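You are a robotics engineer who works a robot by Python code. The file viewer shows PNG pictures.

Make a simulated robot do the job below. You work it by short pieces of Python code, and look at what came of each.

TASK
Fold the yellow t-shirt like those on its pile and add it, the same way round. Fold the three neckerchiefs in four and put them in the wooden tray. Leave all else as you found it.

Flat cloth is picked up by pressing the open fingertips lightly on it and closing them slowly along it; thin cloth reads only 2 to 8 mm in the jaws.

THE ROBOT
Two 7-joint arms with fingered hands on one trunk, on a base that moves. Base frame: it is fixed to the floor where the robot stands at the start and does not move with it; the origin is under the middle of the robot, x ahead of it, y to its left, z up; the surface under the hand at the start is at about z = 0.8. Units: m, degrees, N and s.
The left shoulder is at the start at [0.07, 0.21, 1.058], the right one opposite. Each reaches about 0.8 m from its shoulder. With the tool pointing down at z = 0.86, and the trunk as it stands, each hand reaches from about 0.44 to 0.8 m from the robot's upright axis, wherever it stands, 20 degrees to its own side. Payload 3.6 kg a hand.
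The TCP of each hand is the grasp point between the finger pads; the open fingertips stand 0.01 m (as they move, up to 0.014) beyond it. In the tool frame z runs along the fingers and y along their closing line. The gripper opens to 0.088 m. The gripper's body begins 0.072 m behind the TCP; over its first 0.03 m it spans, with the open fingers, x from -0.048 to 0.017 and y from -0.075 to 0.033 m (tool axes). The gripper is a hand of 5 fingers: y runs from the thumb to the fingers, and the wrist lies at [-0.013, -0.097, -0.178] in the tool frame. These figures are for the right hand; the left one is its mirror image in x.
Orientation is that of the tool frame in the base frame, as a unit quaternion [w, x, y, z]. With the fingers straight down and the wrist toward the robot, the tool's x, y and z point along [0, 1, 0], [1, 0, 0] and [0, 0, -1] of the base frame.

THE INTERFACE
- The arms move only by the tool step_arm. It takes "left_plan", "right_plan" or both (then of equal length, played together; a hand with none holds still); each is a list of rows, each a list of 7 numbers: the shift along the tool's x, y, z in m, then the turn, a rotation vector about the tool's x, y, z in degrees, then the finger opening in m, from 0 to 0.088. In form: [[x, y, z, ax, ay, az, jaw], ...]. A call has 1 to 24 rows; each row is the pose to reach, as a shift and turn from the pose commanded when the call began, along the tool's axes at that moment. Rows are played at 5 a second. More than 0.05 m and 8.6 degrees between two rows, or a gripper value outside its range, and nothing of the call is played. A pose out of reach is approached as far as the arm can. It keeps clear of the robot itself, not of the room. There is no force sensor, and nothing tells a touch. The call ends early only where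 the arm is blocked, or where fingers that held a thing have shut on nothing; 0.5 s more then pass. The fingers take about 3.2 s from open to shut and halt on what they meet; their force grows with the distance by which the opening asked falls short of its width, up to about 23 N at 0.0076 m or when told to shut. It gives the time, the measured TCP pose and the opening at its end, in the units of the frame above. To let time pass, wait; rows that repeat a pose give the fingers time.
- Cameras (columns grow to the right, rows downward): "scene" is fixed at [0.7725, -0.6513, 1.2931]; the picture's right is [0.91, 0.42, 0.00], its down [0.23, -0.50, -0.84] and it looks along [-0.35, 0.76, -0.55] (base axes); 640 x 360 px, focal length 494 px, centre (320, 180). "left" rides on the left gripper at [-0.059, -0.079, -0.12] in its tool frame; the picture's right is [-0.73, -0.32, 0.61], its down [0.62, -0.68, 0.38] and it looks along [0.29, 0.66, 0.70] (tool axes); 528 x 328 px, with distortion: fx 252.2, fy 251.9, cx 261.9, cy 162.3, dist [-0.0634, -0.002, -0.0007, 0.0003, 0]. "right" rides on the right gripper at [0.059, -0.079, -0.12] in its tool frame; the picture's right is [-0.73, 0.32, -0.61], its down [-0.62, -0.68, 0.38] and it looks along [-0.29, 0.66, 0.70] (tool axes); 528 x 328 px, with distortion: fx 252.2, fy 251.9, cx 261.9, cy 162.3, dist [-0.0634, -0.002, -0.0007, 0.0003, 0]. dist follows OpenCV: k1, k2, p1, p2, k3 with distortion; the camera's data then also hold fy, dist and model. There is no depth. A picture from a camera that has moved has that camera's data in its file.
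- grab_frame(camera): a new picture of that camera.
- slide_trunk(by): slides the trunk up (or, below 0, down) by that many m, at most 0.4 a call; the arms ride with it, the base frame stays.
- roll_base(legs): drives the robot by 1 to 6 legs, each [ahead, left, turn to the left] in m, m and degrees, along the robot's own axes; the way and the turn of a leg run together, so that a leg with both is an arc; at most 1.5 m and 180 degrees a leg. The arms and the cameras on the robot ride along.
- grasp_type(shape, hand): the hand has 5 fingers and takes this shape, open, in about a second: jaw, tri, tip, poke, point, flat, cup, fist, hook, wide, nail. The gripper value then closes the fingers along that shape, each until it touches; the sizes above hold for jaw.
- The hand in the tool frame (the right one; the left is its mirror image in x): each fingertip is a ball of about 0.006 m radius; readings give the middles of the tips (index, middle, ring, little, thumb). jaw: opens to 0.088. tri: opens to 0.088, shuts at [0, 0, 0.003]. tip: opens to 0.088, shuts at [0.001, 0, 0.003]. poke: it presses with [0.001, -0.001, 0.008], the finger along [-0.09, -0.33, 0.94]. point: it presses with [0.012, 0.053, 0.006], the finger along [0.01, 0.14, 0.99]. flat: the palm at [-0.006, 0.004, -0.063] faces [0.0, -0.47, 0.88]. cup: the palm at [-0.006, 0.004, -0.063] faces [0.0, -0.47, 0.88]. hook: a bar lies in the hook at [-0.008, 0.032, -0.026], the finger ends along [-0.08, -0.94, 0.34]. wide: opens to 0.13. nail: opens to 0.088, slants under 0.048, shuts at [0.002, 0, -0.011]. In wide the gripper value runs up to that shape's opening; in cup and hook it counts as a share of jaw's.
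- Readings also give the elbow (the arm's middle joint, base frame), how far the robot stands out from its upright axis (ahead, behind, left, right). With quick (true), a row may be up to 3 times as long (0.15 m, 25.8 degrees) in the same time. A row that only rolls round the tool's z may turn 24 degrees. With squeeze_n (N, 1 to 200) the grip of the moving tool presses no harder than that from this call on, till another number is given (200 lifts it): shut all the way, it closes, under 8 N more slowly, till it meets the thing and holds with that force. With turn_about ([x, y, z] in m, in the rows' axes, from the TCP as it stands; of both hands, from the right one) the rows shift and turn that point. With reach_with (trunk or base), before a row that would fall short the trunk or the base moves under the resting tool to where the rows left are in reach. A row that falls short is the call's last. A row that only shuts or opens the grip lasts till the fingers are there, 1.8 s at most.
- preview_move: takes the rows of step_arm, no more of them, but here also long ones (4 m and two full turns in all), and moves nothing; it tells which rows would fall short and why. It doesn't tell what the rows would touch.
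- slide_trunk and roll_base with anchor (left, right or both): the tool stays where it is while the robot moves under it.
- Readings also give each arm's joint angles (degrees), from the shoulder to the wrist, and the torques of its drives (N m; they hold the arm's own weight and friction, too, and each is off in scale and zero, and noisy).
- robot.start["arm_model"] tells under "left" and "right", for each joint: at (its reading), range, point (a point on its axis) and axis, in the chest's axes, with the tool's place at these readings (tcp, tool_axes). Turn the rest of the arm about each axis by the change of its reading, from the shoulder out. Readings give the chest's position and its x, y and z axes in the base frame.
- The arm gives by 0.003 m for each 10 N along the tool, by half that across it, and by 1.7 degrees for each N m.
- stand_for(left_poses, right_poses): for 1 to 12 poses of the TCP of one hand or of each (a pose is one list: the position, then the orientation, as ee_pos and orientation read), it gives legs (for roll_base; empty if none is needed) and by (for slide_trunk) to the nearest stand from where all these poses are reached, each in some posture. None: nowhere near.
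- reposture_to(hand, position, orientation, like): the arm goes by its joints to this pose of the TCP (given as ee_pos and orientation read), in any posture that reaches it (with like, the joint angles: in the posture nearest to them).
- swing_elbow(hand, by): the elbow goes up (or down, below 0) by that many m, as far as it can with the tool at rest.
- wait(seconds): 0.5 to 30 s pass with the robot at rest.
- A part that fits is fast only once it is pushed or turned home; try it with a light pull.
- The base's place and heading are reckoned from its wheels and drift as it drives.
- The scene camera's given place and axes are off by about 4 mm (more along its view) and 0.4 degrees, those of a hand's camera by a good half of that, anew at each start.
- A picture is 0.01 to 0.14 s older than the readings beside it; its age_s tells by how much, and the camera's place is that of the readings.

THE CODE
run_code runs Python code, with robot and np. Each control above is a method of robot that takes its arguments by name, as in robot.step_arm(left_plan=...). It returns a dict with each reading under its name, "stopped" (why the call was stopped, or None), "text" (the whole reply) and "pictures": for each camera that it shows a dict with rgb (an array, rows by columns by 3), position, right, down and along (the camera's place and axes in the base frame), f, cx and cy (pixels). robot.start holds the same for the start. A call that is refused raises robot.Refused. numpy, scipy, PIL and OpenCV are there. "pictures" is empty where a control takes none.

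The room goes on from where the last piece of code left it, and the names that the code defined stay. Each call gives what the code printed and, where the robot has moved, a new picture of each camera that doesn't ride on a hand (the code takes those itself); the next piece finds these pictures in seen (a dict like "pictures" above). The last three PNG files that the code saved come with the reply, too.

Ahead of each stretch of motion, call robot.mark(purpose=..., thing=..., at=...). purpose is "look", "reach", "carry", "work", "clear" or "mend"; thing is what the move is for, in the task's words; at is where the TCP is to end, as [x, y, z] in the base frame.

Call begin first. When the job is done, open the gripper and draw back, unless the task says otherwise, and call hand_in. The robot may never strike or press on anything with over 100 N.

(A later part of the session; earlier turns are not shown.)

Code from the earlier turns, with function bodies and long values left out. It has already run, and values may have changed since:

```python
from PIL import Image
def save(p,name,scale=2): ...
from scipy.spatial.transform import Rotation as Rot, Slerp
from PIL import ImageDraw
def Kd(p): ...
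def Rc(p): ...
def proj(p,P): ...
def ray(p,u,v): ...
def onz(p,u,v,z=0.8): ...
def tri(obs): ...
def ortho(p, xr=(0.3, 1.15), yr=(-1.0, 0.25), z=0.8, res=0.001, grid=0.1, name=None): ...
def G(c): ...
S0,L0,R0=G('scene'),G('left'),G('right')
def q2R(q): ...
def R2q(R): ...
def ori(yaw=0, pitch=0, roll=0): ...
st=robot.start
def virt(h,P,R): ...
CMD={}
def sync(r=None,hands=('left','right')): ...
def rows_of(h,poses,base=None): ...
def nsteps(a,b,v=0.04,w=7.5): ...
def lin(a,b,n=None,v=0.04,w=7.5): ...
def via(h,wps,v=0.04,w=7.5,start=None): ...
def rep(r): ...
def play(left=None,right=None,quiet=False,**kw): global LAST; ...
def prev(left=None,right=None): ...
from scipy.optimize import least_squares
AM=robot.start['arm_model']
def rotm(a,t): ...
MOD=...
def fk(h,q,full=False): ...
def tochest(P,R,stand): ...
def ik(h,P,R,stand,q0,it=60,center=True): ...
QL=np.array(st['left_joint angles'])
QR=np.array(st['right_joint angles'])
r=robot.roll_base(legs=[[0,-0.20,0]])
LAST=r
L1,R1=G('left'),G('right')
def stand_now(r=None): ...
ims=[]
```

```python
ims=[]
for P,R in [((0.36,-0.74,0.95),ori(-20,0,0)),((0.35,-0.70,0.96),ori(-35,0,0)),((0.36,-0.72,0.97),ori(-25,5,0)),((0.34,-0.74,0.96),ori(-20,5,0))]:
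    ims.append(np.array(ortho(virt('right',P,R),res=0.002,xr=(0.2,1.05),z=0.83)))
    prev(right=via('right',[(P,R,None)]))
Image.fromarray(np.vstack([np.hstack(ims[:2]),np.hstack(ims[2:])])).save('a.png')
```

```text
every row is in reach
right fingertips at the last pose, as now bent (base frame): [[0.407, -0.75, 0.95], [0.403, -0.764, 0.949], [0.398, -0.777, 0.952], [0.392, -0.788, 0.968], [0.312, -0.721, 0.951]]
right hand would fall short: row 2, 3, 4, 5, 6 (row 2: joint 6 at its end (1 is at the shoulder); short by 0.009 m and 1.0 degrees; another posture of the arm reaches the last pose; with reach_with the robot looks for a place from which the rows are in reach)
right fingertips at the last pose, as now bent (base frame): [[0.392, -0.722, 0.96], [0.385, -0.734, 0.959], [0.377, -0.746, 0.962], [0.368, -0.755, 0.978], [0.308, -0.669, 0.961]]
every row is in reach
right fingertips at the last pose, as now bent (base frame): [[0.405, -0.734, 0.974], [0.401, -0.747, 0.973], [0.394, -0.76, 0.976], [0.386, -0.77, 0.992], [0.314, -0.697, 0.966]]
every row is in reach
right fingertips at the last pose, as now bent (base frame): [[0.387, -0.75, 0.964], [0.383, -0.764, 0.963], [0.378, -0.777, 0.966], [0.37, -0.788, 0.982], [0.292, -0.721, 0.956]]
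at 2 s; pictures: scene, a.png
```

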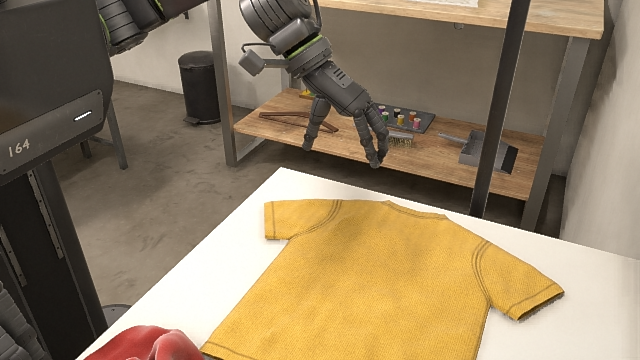

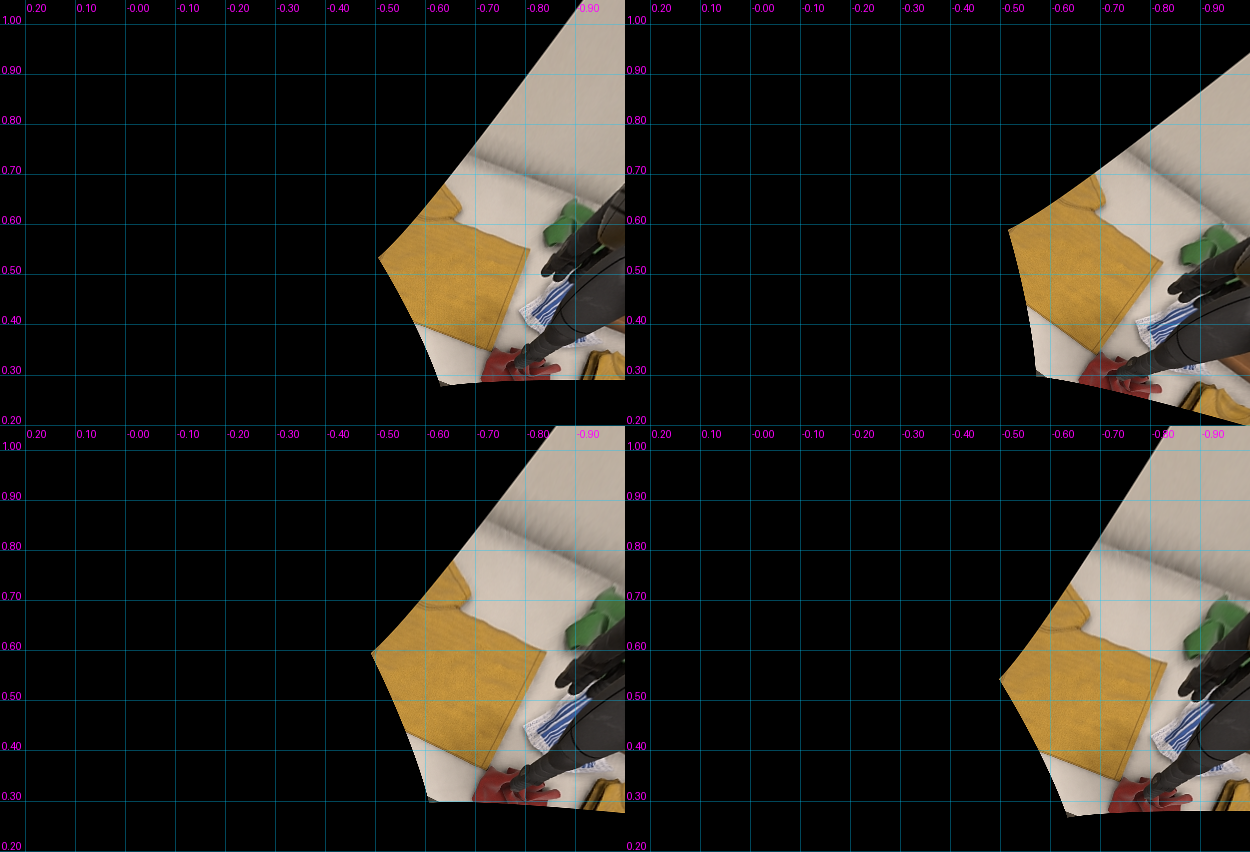

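```python
robot.mark(purpose='look',thing='pile of yellow t-shirts',at=[0.36,-0.745,0.96])
r=play(right=via('right',[((0.36,-0.745,0.96),ori(-20,3,0),None)]))
R2=G('right'); save(R2,'a.png',2.5); ortho(R2,name='b.png',xr=(0.3,1.0),yr=(-0.95,-0.45),z=0.835,res=0.0006,grid=0.05)
```

```text
left [ 0.562  -0.1115  0.9675] err [-0.1  1.1  0. ] ang 0.0 jaw 0.0878 elbow [0.314, 0.151, 1.183] q [119.3, 32.5, -111.1, 103.4, 76.9, -67.3, 74.7]
right [ 0.3596 -0.7435  0.9617] err [-0.4  1.5  1.7] ang 0.4 jaw 0.0878 elbow [-0.021, -0.705, 1.0381] q [104.1, 113.2, -84.1, 116.3, -102.2, 72.5, -157.2]
t 4.5 stopped None base [0.0009, -0.2006, -0.4] chest [0.0028, -0.2024, 1.0578]
at 4 s; pictures: scene, a.png, b.png
```

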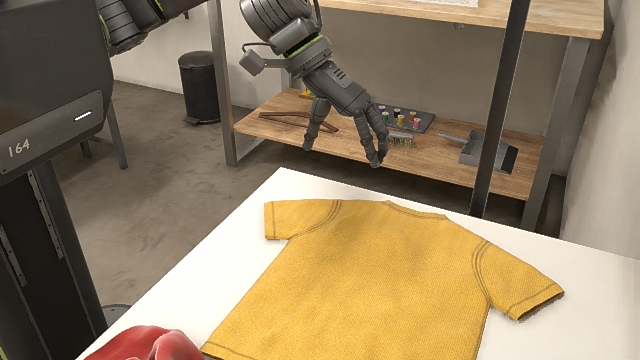

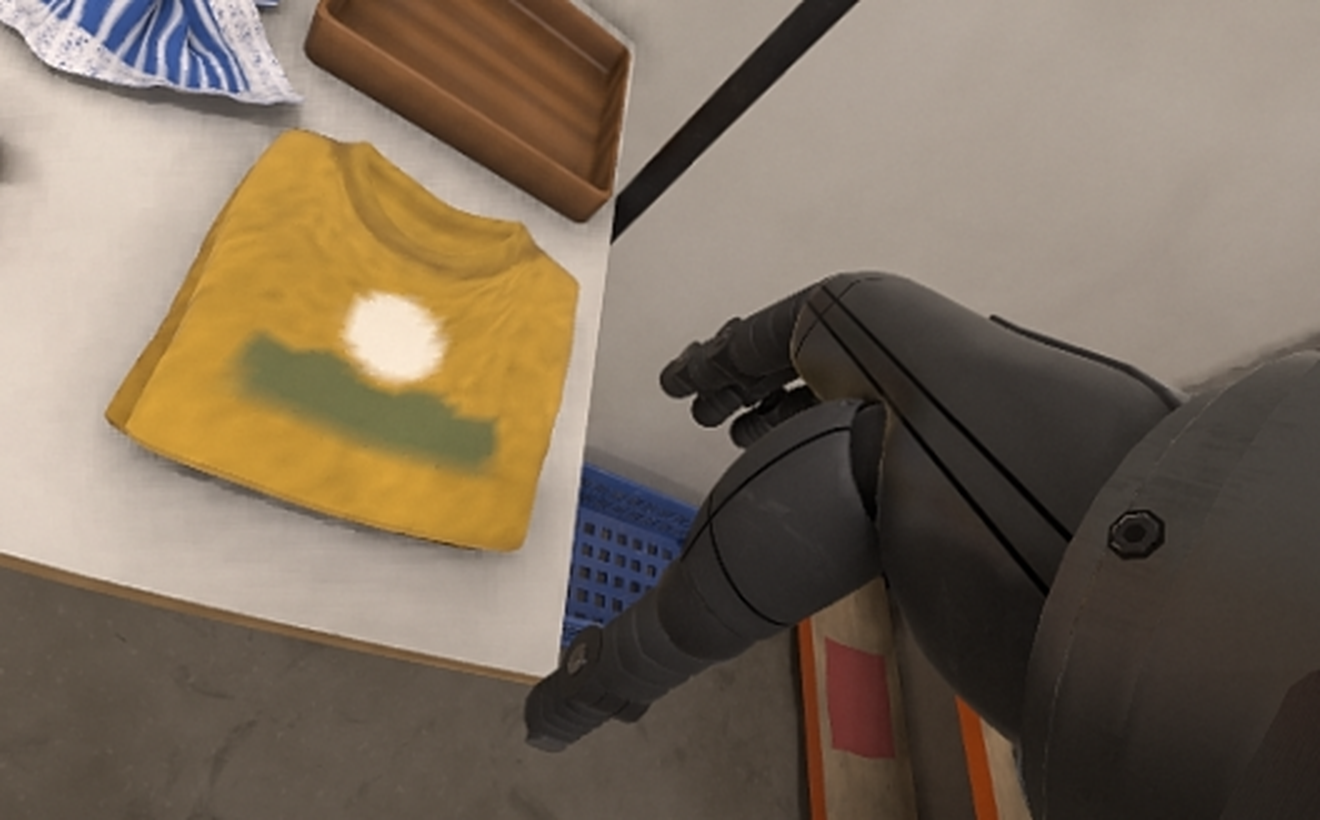

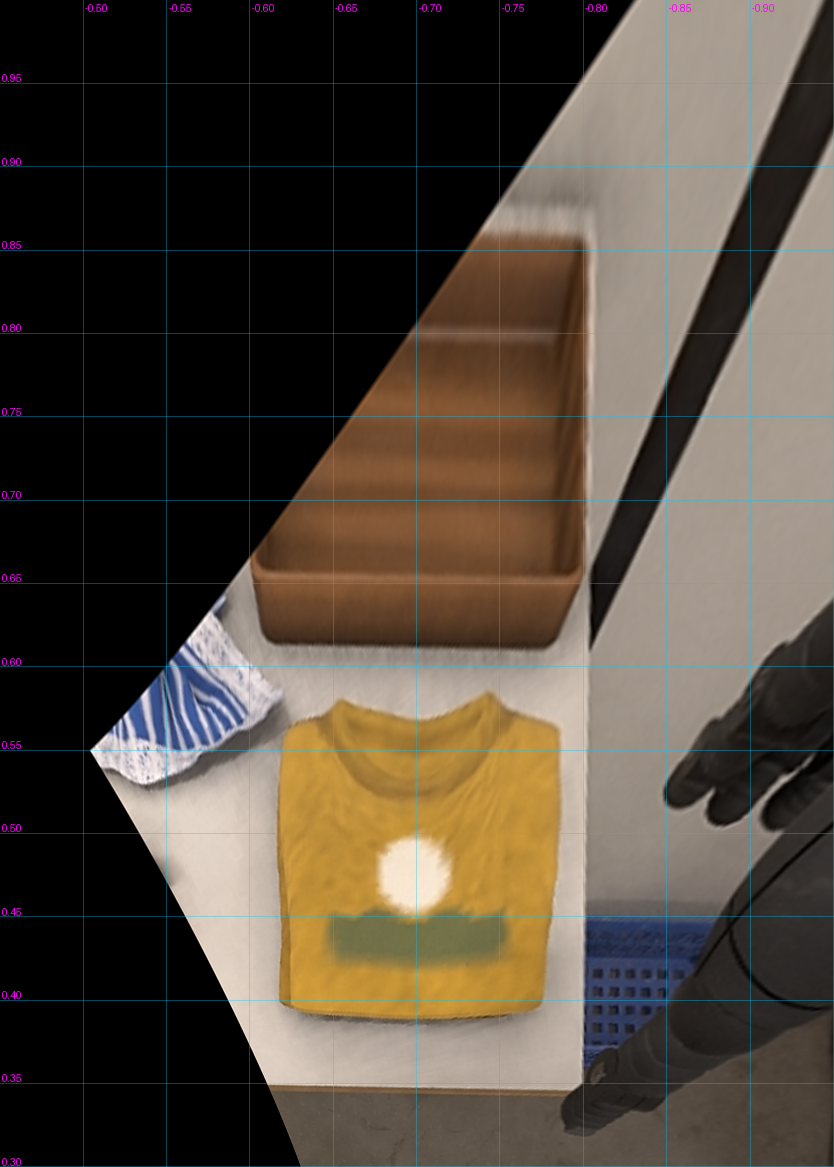

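```python
print('collarL',tri([(R2,368/2.5,142/2.5),(R0,684/2,566/2),(R1,521/2,444/2)]))
print('collarR',tri([(R2,520/2.5,221/2.5),(R0,745/2,606/2)]))
print('disc',tri([(R2,395/2.5,337/2.5),(R1,521/2,620/2)]))
print('blue corner',tri([(R2,302/2.5,101/2.5),(R1,489/2,407/2),(R0,654/2,536/2)]))
print('tray bottom NL',tri([(R2,306/2.5,52/2.5),(R1,490/2,347/2)]))
print('hem far',tri([(R0,508/2,239/2),(R1,347/2,93/2)]))
print('sleeve near corner etc')
for nm,p,pts in (('table R2',R2,[(556/2.5,674/2.5),(632/2.5,45/2.5),(0,553/2.5)]),):
    for u,v in pts: print(nm,onz(p,u,v))
def crop(p,box,s,name):
    im=Image.fromarray(p['rgb'].astype(np.uint8)).crop(box); im=im.resize((int(im.width*s),int(im.height*s)),Image.BICUBIC); im.save(name)
crop(R1,(170,190,340,328),6,'a.png'); crop(R0,(280,250,400,328),8,'b.png'); crop(R1,(100,20,330,220),5,'c.png')
```

```text
collarL (array([ 0.59038696, -0.65385009,  0.82542766]), [0.00099020522375048, 0.0004890915002715859, 0.0007874478172521792])
collarR (array([ 0.59152262, -0.74424868,  0.829655  ]), [0.00013175420295956052, 0.00013175420295948427])
disc (array([ 0.47900421, -0.69923142,  0.82962393]), [0.00022078780042904684, 0.00022078780042928824])
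blue corner (array([ 0.60216216, -0.61777642,  0.81861979]), [0.00023187645013746252, 0.001209565995297007, 0.0013049127104927244])
tray bottom NL (array([ 0.66444032, -0.60271172,  0.80022611]), [0.00034879671203906905, 0.00034879671203910217])
hem far (array([ 0.78996423, -0.36539958,  0.79853296]), [0.00015539265141621358, 0.00015539265141627785])
sleeve near corner etc
table R2 [ 0.35464706 -0.81951848  0.8       ]
table R2 [ 0.9503027  -0.82544044  0.8       ]
table R2 [ 0.35596985 -0.60393149  0.8       ]
at 4 s; pictures: a.png, b.png, c.png
```

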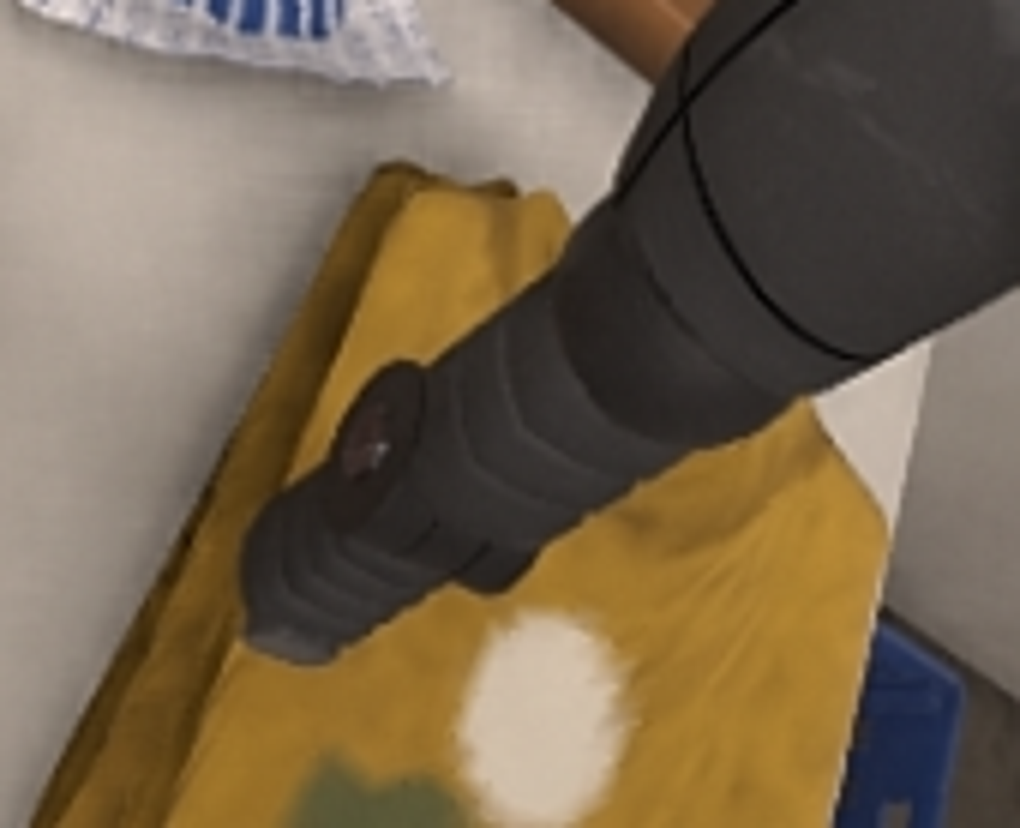

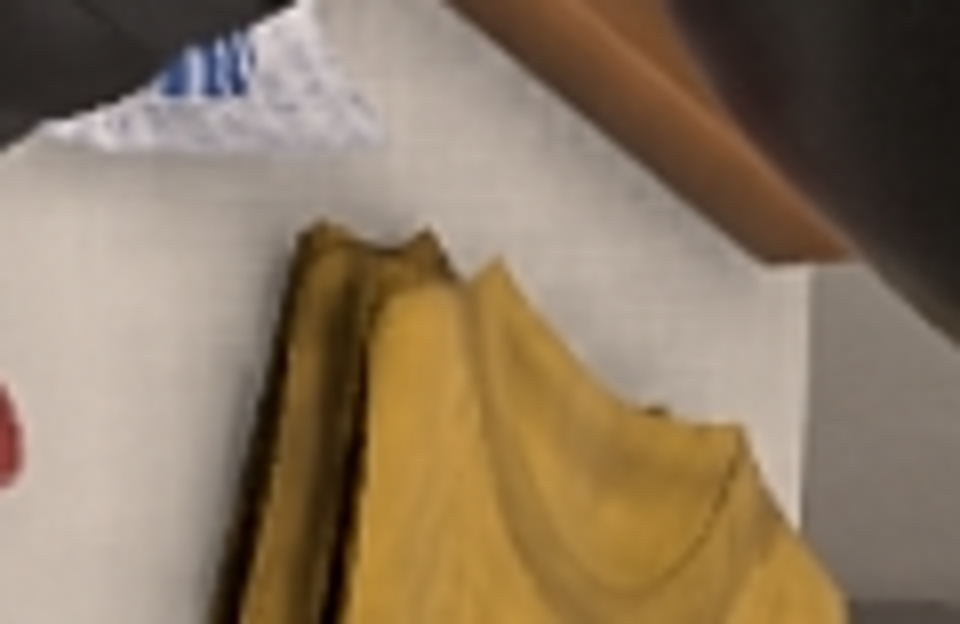

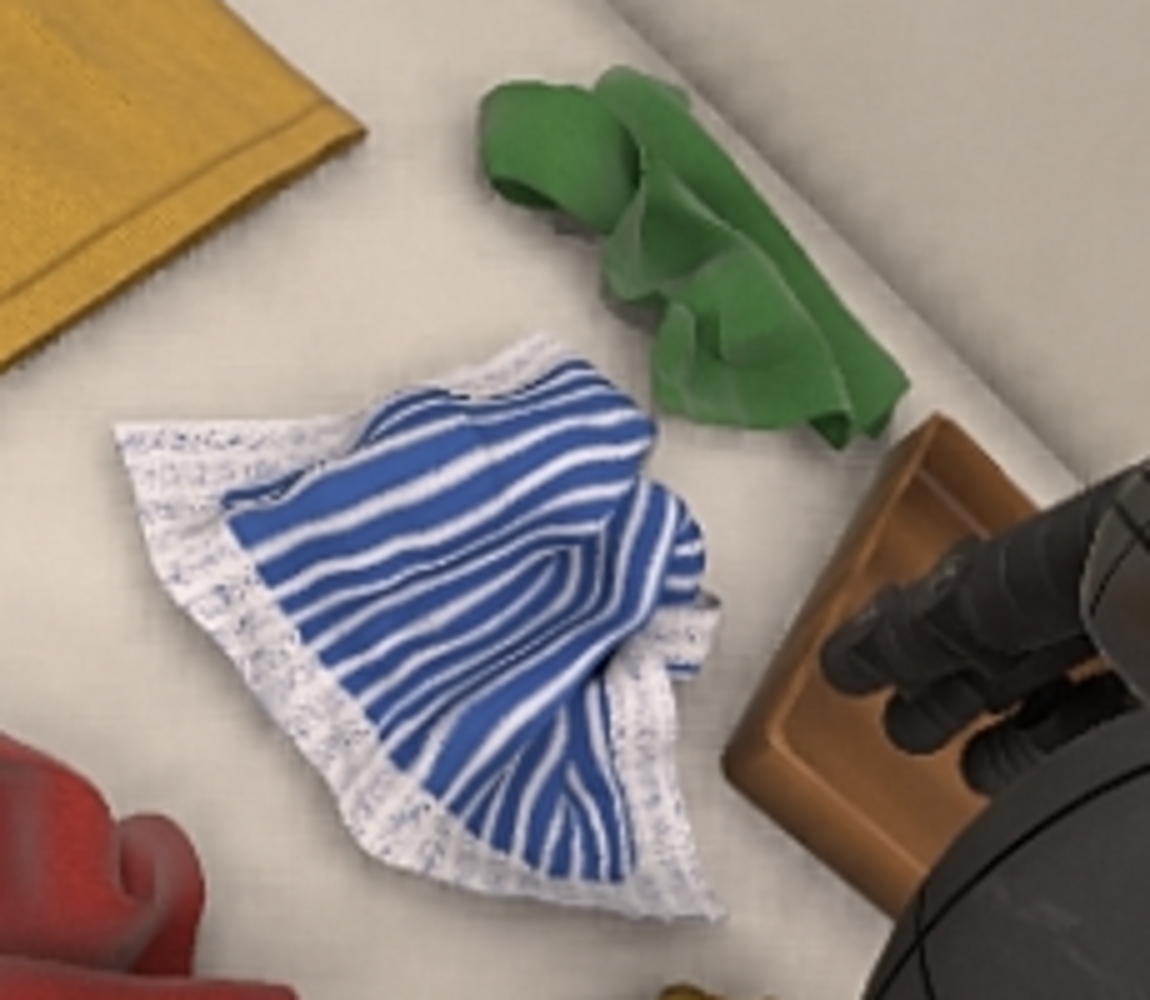

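```python
Sn=G('scene')
print('LED',tri([(S0,165,75),(dict(Sn,position=Sn['position']+np.array([0,0.2015,0])),83,116)]))
print('chest corner',tri([(S0,178,92),(dict(Sn,position=Sn['position']+np.array([0,0.2015,0])),99,134)]))
a=np.array(ortho(L0,xr=(0.35,0.95),yr=(-0.42,0.08),res=0.001,grid=0.05,z=0.802))
b=np.array(ortho(L1,xr=(0.35,0.95),yr=(-0.42,0.08),res=0.001,grid=0.05,z=0.802))
c=np.array(ortho(R0,xr=(0.35,0.95),yr=(-0.42,0.08),res=0.001,grid=0.05,z=0.802))
d=np.array(ortho(Sn,xr=(0.35,0.95),yr=(-0.42,0.08),res=0.001,grid=0.05,z=0.802))
Image.fromarray(np.vstack([np.hstack([a,b]),np.hstack([c,d])])).save('a.png')
for P in [(0.505,-0.33,0.95),(0.505,-0.33,0.81)]:
    print(ik('right',P,ori(),stand_now(),QL))
```

```text
LED (array([0.11234453, 0.0488279 , 0.93690894]), [0.0005096564093841644, 0.0005096564093843306])
chest corner (array([0.13220706, 0.05414861, 0.90439695]), [0.001846830268722112, 0.0018468302687223946])
(array([ 119.85042209,   43.11844009, -111.54305304,  119.10325329,
         71.89836579,  -69.67789508,   79.88608684]), np.float64(1.758843868370309e-05), np.float64(0.004707874371709577), np.float64(11.32210492062437))
(array([  93.38059173,   43.89570881, -107.83355142,  119.06301224,
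         46.25375295,  -69.33641076,   87.15276849]), np.float64(1.2233548439647087e-07), np.float64(2.8508678467143106e-05), np.float64(11.663589237049877))
at 4 s; pictures: a.png
```

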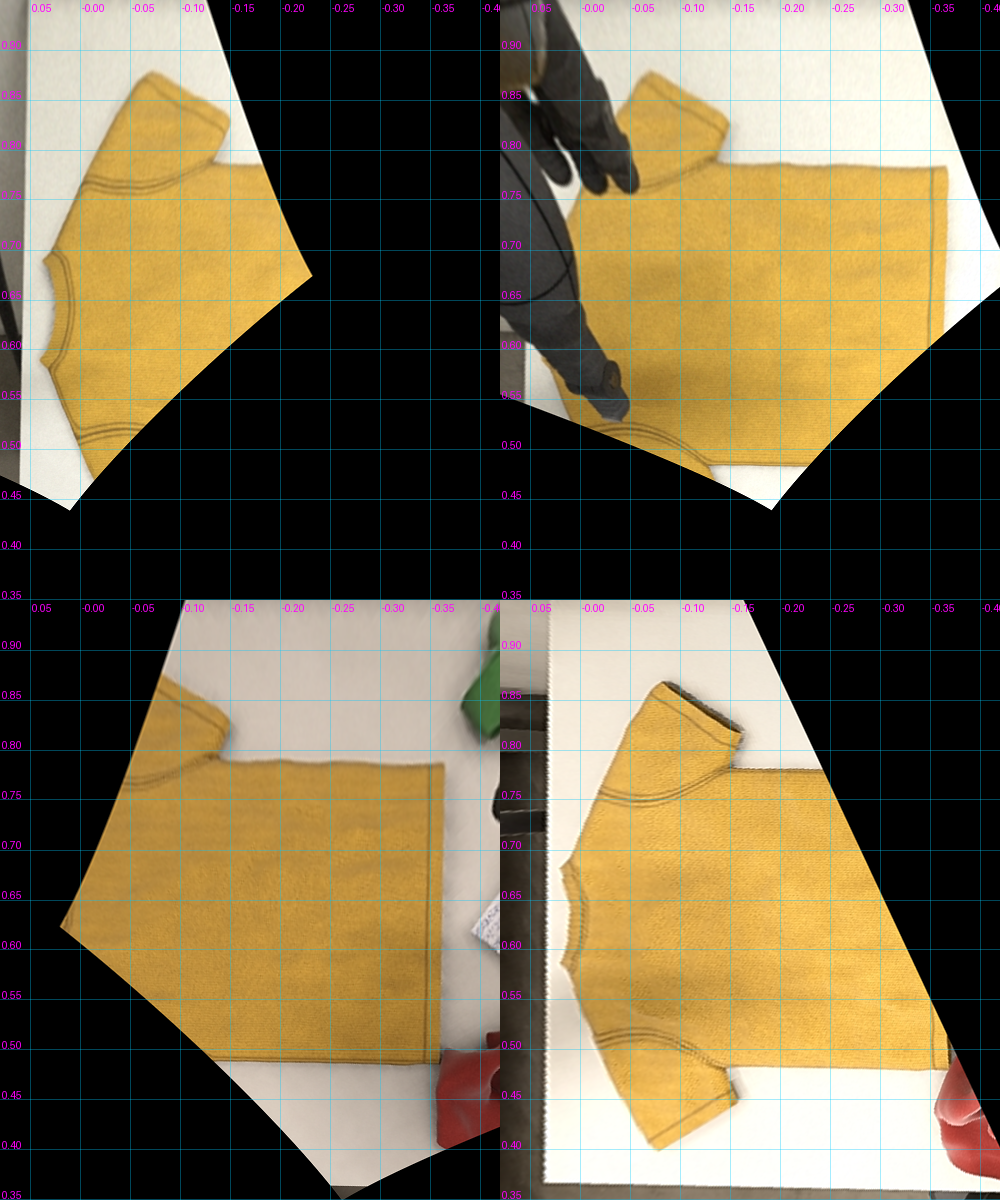

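```python
robot.mark(purpose='reach',thing='yellow t-shirt, near hem corner',at=[0.505,-0.325,0.95])
r=robot.reposture_to(hand='right',position=[0.505,-0.325,0.95],orientation=R2q(ori()),like=[115,45,-110,119,68,-70,80]); LAST=r; sync(hands=('right',)); rep(r)
R3=G('right'); save(R3,'a.png')
```

```text
left [ 0.5621 -0.1108  0.9674] err [ 0.   1.8 -0.1] ang 0.2 jaw 0.0878 elbow [0.313, 0.151, 1.185] q [119.7, 32.4, -111.5, 103.7, 77.0, -67.1, 75.1]
right [ 0.5049 -0.3245  0.9501] err [0. 0. 0.] ang 0.0 jaw 0.0878 elbow [0.286, -0.601, 1.171] q [120.0, 43.1, -111.0, 120.0, 72.0, -70.6, 80.7]
t 8.4 stopped None base [0.0009, -0.2006, -0.4] chest [0.004, -0.2014, 1.0586]
at 8 s; pictures: scene, a.png
```

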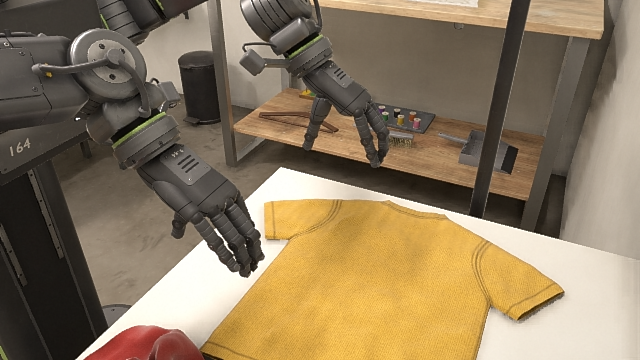

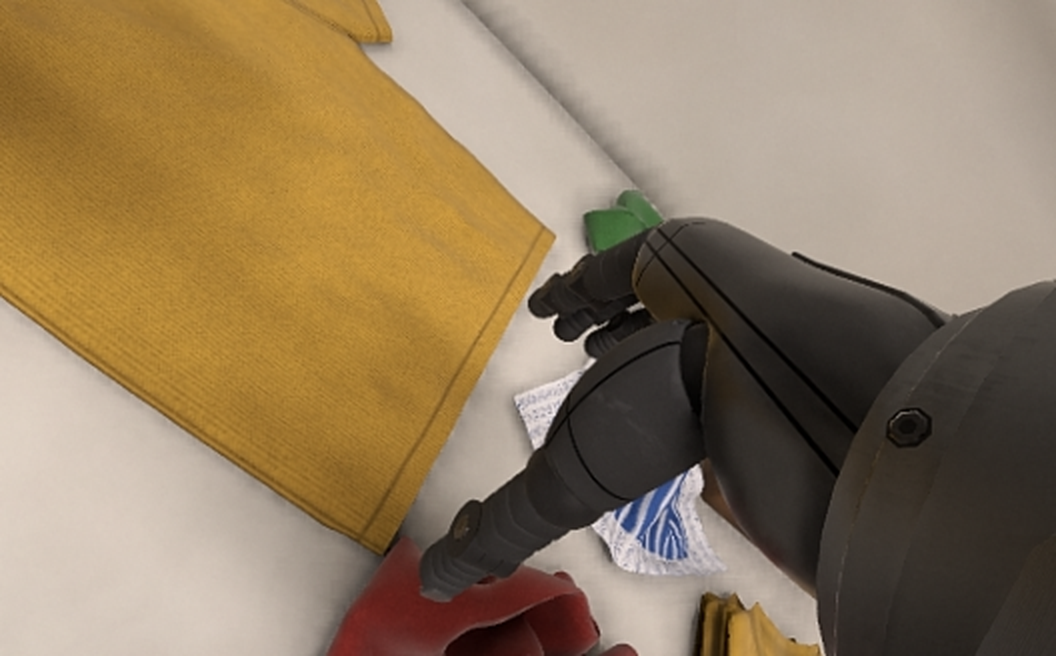

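```python
def both(lw,rw,v=0.04,w=7.5):
    # synchronised waypoints
    L=[];Rr=[];a=CMD['left'];b=CMD['right']
    for l,r_ in zip(lw,rw):
        la=(np.array(l[0],float),l[1] if l[1] is not None else a[1],l[2] if l[2] is not None else a[2])
        rb=(np.array(r_[0],float),r_[1] if r_[1] is not None else b[1],r_[2] if r_[2] is not None else b[2])
        vv=l[3] if len(l)>3 else v
        n=max(nsteps(a,la,vv,w),nsteps(b,rb,vv,w),int(np.ceil(max(abs(la[2]-a[2]),abs(rb[2]-b[2]))/0.007-1e-9)))
        L+=lin(a,la,n);Rr+=lin(b,rb,n);a,b=la,rb
    return L,Rr
def tips(h,r=None):
    r=r or LAST
    return np.array(r[h+'_ee_pos'])+q2R(r[h+'_orientation']).apply(np.array(r[h+'_fingertips']))
def mk(p,pts,name,s=2,col=(255,0,0)):
    im=Image.fromarray(p['rgb'].astype(np.uint8)); im=im.resize((int(im.width*s),int(im.height*s)),Image.LANCZOS); D=ImageDraw.Draw(im)
    if len(pts):
        for u,v in proj(p,pts):
            u=(u+.5)*s;v=(v+.5)*s; D.ellipse([u-3,v-3,u+3,v+3],outline=col,width=2)
    if name: im.save(name)
    return im
L,Rr=both([((0.434,-0.073,0.84),ori(),0.034)],[((0.509,-0.330,0.84),ori(),0.034)])
prev(L,Rr)
robot.mark(purpose='reach',thing='yellow t-shirt, near sleeve and hem',at=[0.434,-0.073,0.84])
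r=play(L,Rr)
print(r['left_fingertips'],r['right_fingertips'])
L4,R4=G('left'),G('right')
def foot(h,z=0.802):
    t=tips(h).copy(); t[:,2]=z; return t
mk(L4,foot('left'),'a.png'); mk(R4,foot('right'),'b.png')
a=np.array(ortho(L4,xr=(0.35,0.65),yr=(-0.25,0.05),res=0.0005,grid=0.05,z=0.802))
b=np.array(ortho(R4,xr=(0.40,0.70),yr=(-0.42,-0.12),res=0.0005,grid=0.05,z=0.802))
Image.fromarray(np.hstack([a[:600],b[:600]])).save('c.png')
```

```text
every row is in reach
left fingertips at the last pose, as now bent (base frame): [[0.482, -0.076, 0.839], [0.483, -0.062, 0.837], [0.483, -0.048, 0.84], [0.481, -0.035, 0.856], [0.383, -0.071, 0.839]]
right fingertips at the last pose, as now bent (base frame): [[0.558, -0.326, 0.838], [0.559, -0.34, 0.837], [0.559, -0.354, 0.84], [0.557, -0.367, 0.856], [0.459, -0.33, 0.839]]
left [ 0.4339 -0.0714  0.84  ] err [-0.1  1.6  0. ] ang 0.1 jaw 0.0329 elbow [0.294, 0.209, 1.129] q [111.3, 45.1, -121.9, 136.6, 49.1, -71.2, 101.8]
right [ 0.5094 -0.3299  0.8399] err [ 0.4  0.1 -0.1] ang 0.4 jaw 0.0353 elbow [0.308, -0.599, 1.117] q [107.0, 42.4, -117.6, 120.5, 52.8, -65.0, 90.9]
t 11.2 stopped None base [0.0009, -0.2006, -0.4] chest [0.0037, -0.201, 1.0581]
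[[-0.0051, 0.0227, 0.0027], [0.0092, 0.0237, 0.0026], [0.0231, 0.0243, 0.0], [0.0365, 0.0252, -0.0104], [0.0004, -0.0237, 0.0034]] [[0.0044, 0.023, 0.0031], [-0.0089, 0.023, 0.0028], [-0.0233, 0.0239, -0.0002], [-0.0363, 0.0251, -0.0103], [0.0003, -0.0232, 0.0019]]
at 11 s; pictures: scene, a.png, b.png, c.png
```

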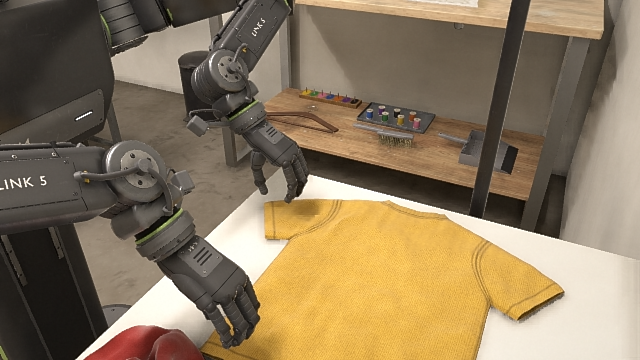

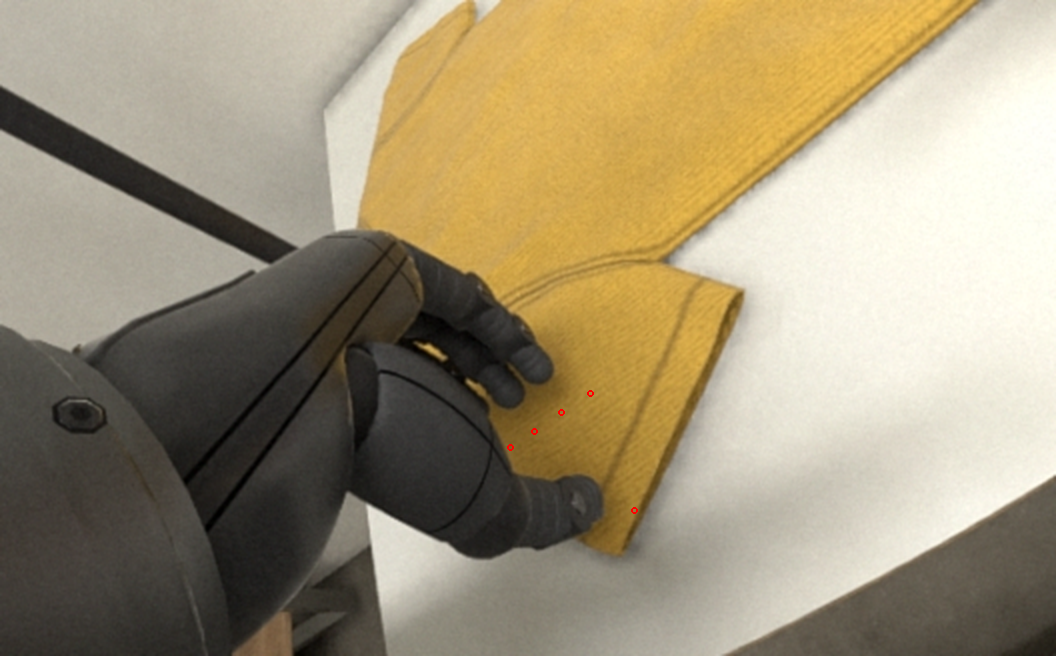

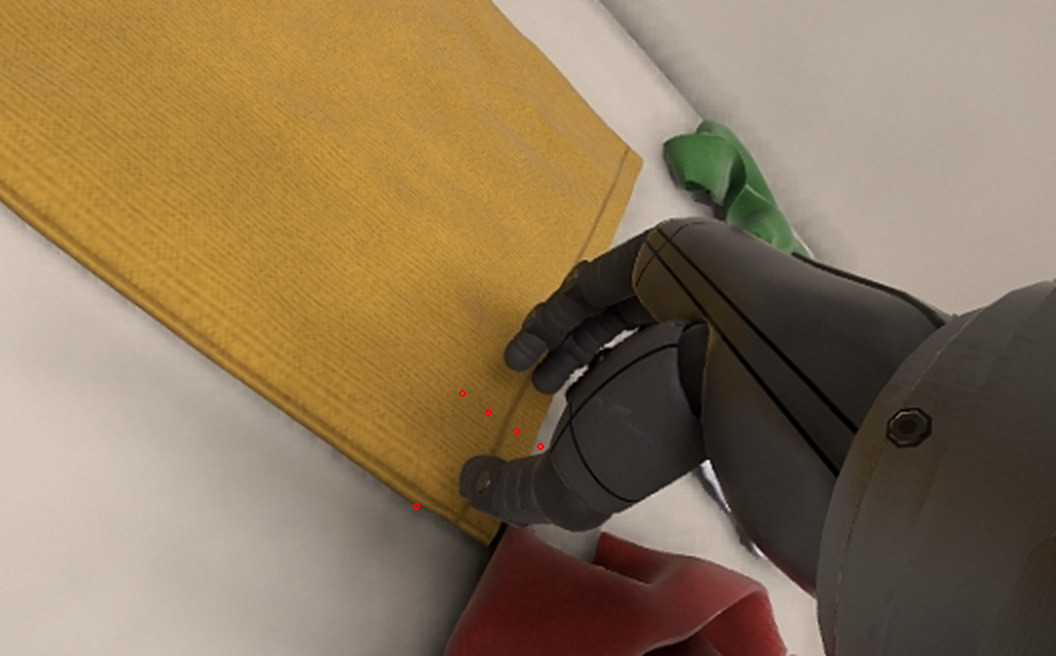

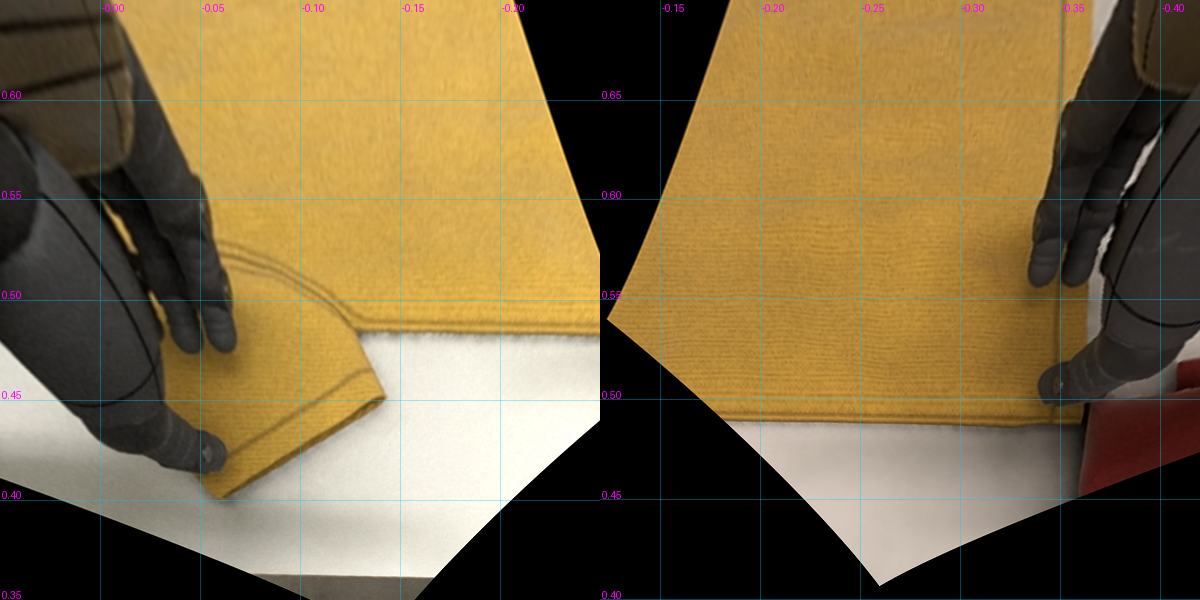

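```python
def Jac(h,r):
    q=np.array(r[h+'_joint angles']); p,Rm,pts,axs=fk(h,q,True)
    return np.vstack([np.cross(axs,p-pts).T,axs.T])
def force(h,r0,r1):
    dt=np.array(r1[h+'_joint torques'])-np.array(r0[h+'_joint torques'])
    J=Jac(h,r1)[:3]; return -np.linalg.lstsq(J.T,dt,rcond=None)[0]
r0=LAST
sync()
L,Rr=both([((0.436,-0.074,0.817),ori(),0.034,0.015),((0.436,-0.074,0.809),ori(),0.034,0.005)],[((0.512,-0.332,0.817),ori(),0.034),((0.512,-0.332,0.809),ori(),0.034)])
r=play(L,Rr)
for h in ('left','right'): print(r[h+'_fingertips'],force(h,r0,r).round(1),r0[h+'_joint torques'],r[h+'_joint torques'])
L5,R5=G('left'),G('right'); save(L5,'a.png'); save(R5,'b.png')
```

```text
left [ 0.4356 -0.074   0.8114] err [-0.4  0.   2.4] ang 0.4 jaw 0.0333 elbow [0.303, 0.205, 1.11] q [106.1, 43.9, -123.3, 134.9, 42.8, -70.5, 104.4]
right [ 0.5118 -0.3327  0.811 ] err [-0.2 -0.7  2. ] ang 0.2 jaw 0.0357 elbow [0.313, -0.596, 1.104] q [103.8, 41.6, -120.0, 118.8, 48.3, -62.4, 92.6]
t 12.6 stopped None base [0.0009, -0.2006, -0.4] chest [0.0027, -0.2012, 1.059]
[[-0.0051, 0.0227, 0.0027], [0.0092, 0.0237, 0.0026], [0.0231, 0.0243, 0.0], [0.0365, 0.0252, -0.0104], [0.0003, -0.0232, 0.0035]] [ 2.2 -1.8  4.6] [10.14, -0.42, 5.39, -1.34, -0.45, 0.11, -0.18] [8.14, -0.23, 2.88, -0.68, 0.27, 0.23, -0.28]
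[[0.0044, 0.023, 0.0031], [-0.0089, 0.023, 0.0028], [-0.0233, 0.0239, -0.0002], [-0.0363, 0.0251, -0.0103], [0.0003, -0.0232, 0.0019]] [1.9 0.1 3.1] [11.6, -0.02, 5.61, -0.73, -0.48, 0.08, -0.14] [10.36, -0.78, 3.52, -0.01, 0.17, -0.12, -0.17]
at 13 s; pictures: scene, a.png, b.png
```

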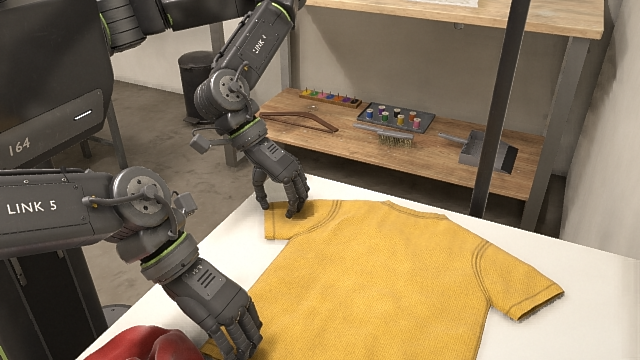

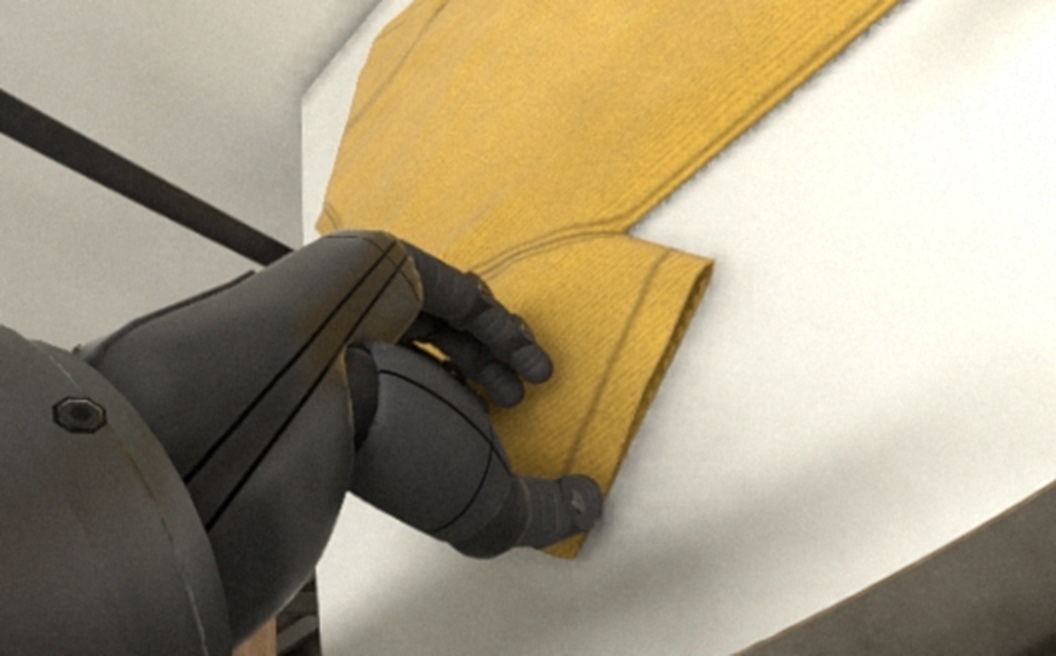

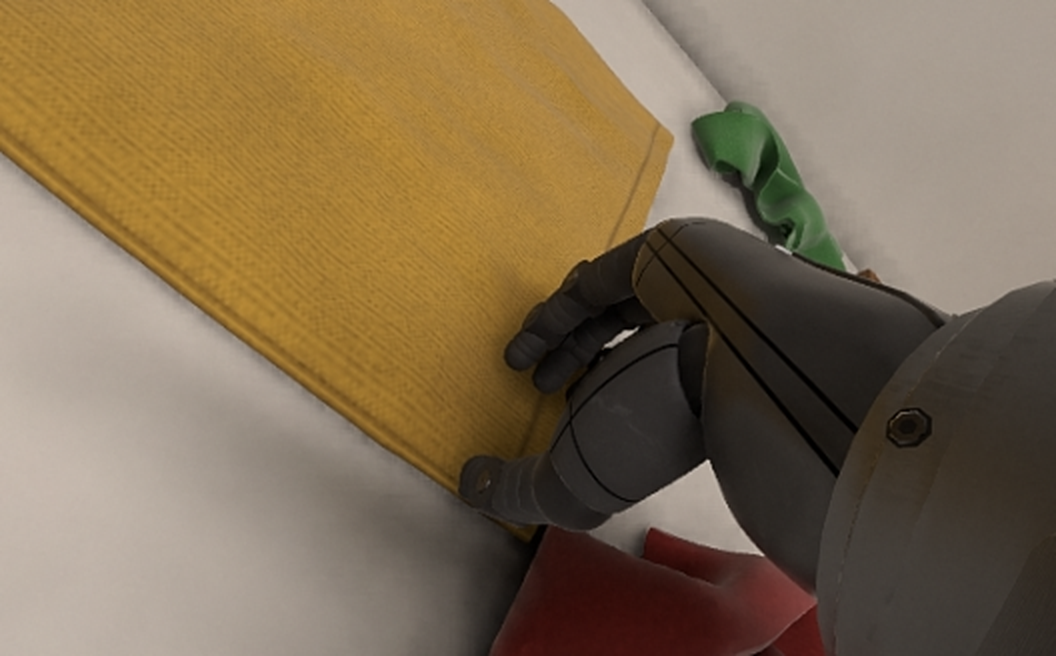

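```python
def closing(h,stay=0,n=7,dz=0.0,end=0.0):
    # stay=+1: fingers stay (hand moves along +tool y); -1: thumb stays
    P,R,j=CMD[h]; out=[]
    for t in np.arange(1,n+1)/n:
        jj=j+(end-j)*t
        out.append((P+R.apply([0,stay*min(j-jj,j-0.004)/2,0])+np.array([0,0,dz*t]),R,jj))
    return out+[out[-1]]
robot.mark(purpose='work',thing='yellow t-shirt, fold near side in',at=[0.648,-0.074,0.82])
r=play(closing('left',1),closing('right',1))
for h in ('left','right'): print(r[h+'_fingertips'],force(h,r0,r).round(1))
L5,R5=G('left'),G('right'); save(L5,'a.png'); save(R5,'b.png')
```

```text
left [ 0.451  -0.0735  0.8108] err [0.  0.5 1.8] ang 0.5 jaw 0.0066 elbow [0.305, 0.203, 1.109] q [105.7, 43.5, -122.8, 131.8, 43.5, -68.8, 102.4]
right [ 0.5268 -0.3314  0.8118] err [-0.2  0.6  2.8] ang 0.2 jaw 0.0049 elbow [0.317, -0.591, 1.103] q [103.4, 40.5, -119.4, 115.2, 50.0, -60.9, 90.2]
t 15.1 stopped None base [0.0009, -0.2005, -0.4] chest [0.0026, -0.2004, 1.0589]
[[-0.0086, 0.0108, 0.0041], [0.0092, 0.0067, 0.0026], [0.0239, 0.0046, 0.0], [0.0358, 0.0078, -0.0102], [-0.0018, 0.0029, -0.0032]] [ 4.2 -3.  -0.2]
[[0.0018, 0.0107, 0.0036], [-0.0108, 0.0058, 0.0021], [-0.0233, 0.0032, 0.0002], [-0.0363, 0.0053, -0.0107], [0.0017, 0.0006, -0.001]] [0.2 1.  4.2]
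at 15 s; pictures: scene, a.png, b.png
```

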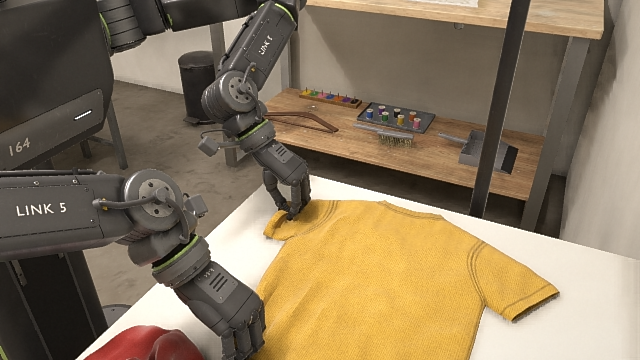

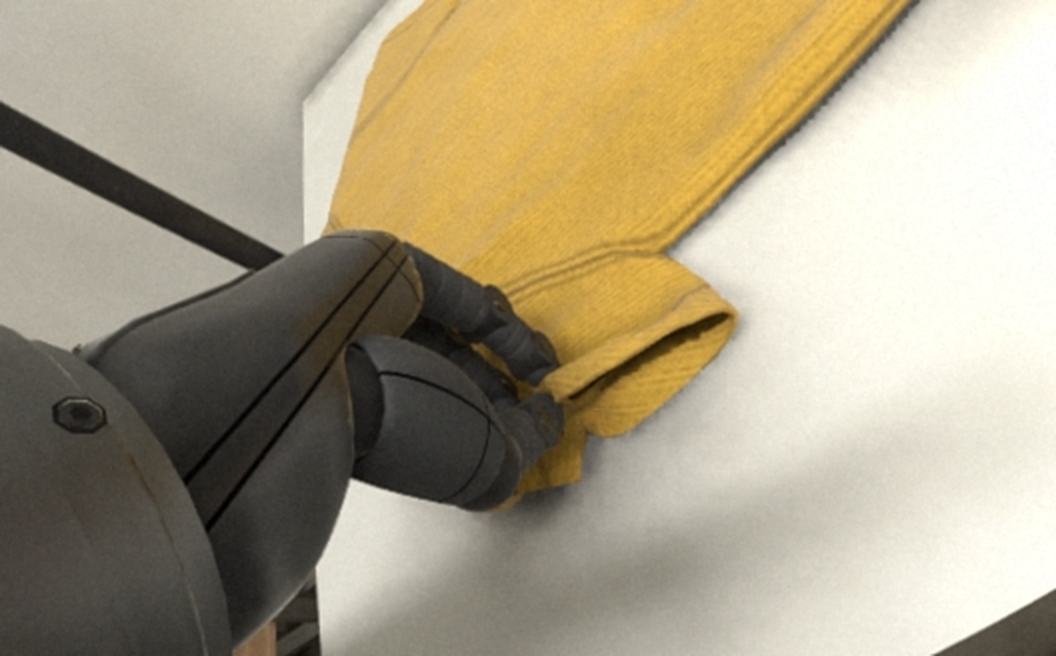

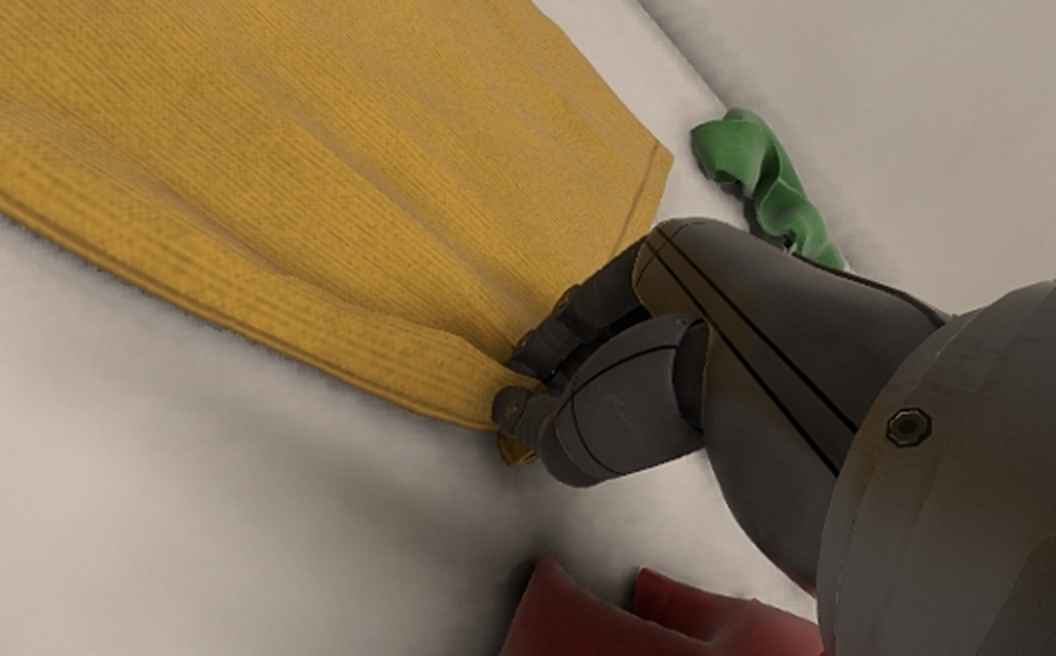

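```python
cor=[((893,431),(0.690,0.038,0.803)),((775,401),(0.589,0.040,0.803)),((1128,583),(0.878,-0.070,0.803)),((981,612),(0.788,-0.134,0.803)),((529,406),(0.402,-0.060,0.803)),((530,477),(0.451,-0.142,0.803)),((578,479),(0.486,-0.129,0.803)),((401,700),(0.487,-0.362,0.803))]
def adj(p,x):
    q=dict(p); q['position']=p['position']+x[:3]; Rr_=Rot.from_rotvec(x[3:])
    for k in ('right','down','along'): q[k]=Rr_.apply(p[k])
    return q
def res(x):
    q=adj(S0,x); uv=proj(q,[c[1] for c in cor])
    return np.concatenate([(uv-(np.array([c[0] for c in cor])/2-0.5)).ravel()/1.0,x[:3]/0.006,x[3:]/0.008])
sol=least_squares(res,np.zeros(6)); XS=sol.x; print(XS,res(XS).round(1))
def GS(): return adj(G('scene'),XS)
S=GS()
a=np.array(ortho(adj(S0,XS),xr=(0.35,0.95),yr=(-0.42,0.08),res=0.0008,grid=0.05,z=0.803))
b=np.array(ortho(S,xr=(0.35,0.95),yr=(-0.42,0.08),res=0.0008,grid=0.05,z=0.803))
Image.fromarray(np.hstack([a,b])).save('a.png')
a=np.array(ortho(L5,xr=(0.35,0.95),yr=(-0.42,0.08),res=0.0008,grid=0.05,z=0.803))
b=np.array(ortho(R5,xr=(0.35,0.95),yr=(-0.42,0.08),res=0.0008,grid=0.05,z=0.803))
Image.fromarray(np.hstack([a,b])).save('b.png')
```

```text
[ 0.00326175 -0.00261609  0.00020374  0.01616022 -0.00316339 -0.00426113] [-1.2 -0.3  0.3 -0.9  0.3  1.7 -1.2 -2.2  1.1 -0.3  1.3 -0.6  1.1 -0.2
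 -1.1  2.2  0.5 -0.4  0.   2.  -0.4 -0.5]
at 15 s; pictures: a.png, b.png
```

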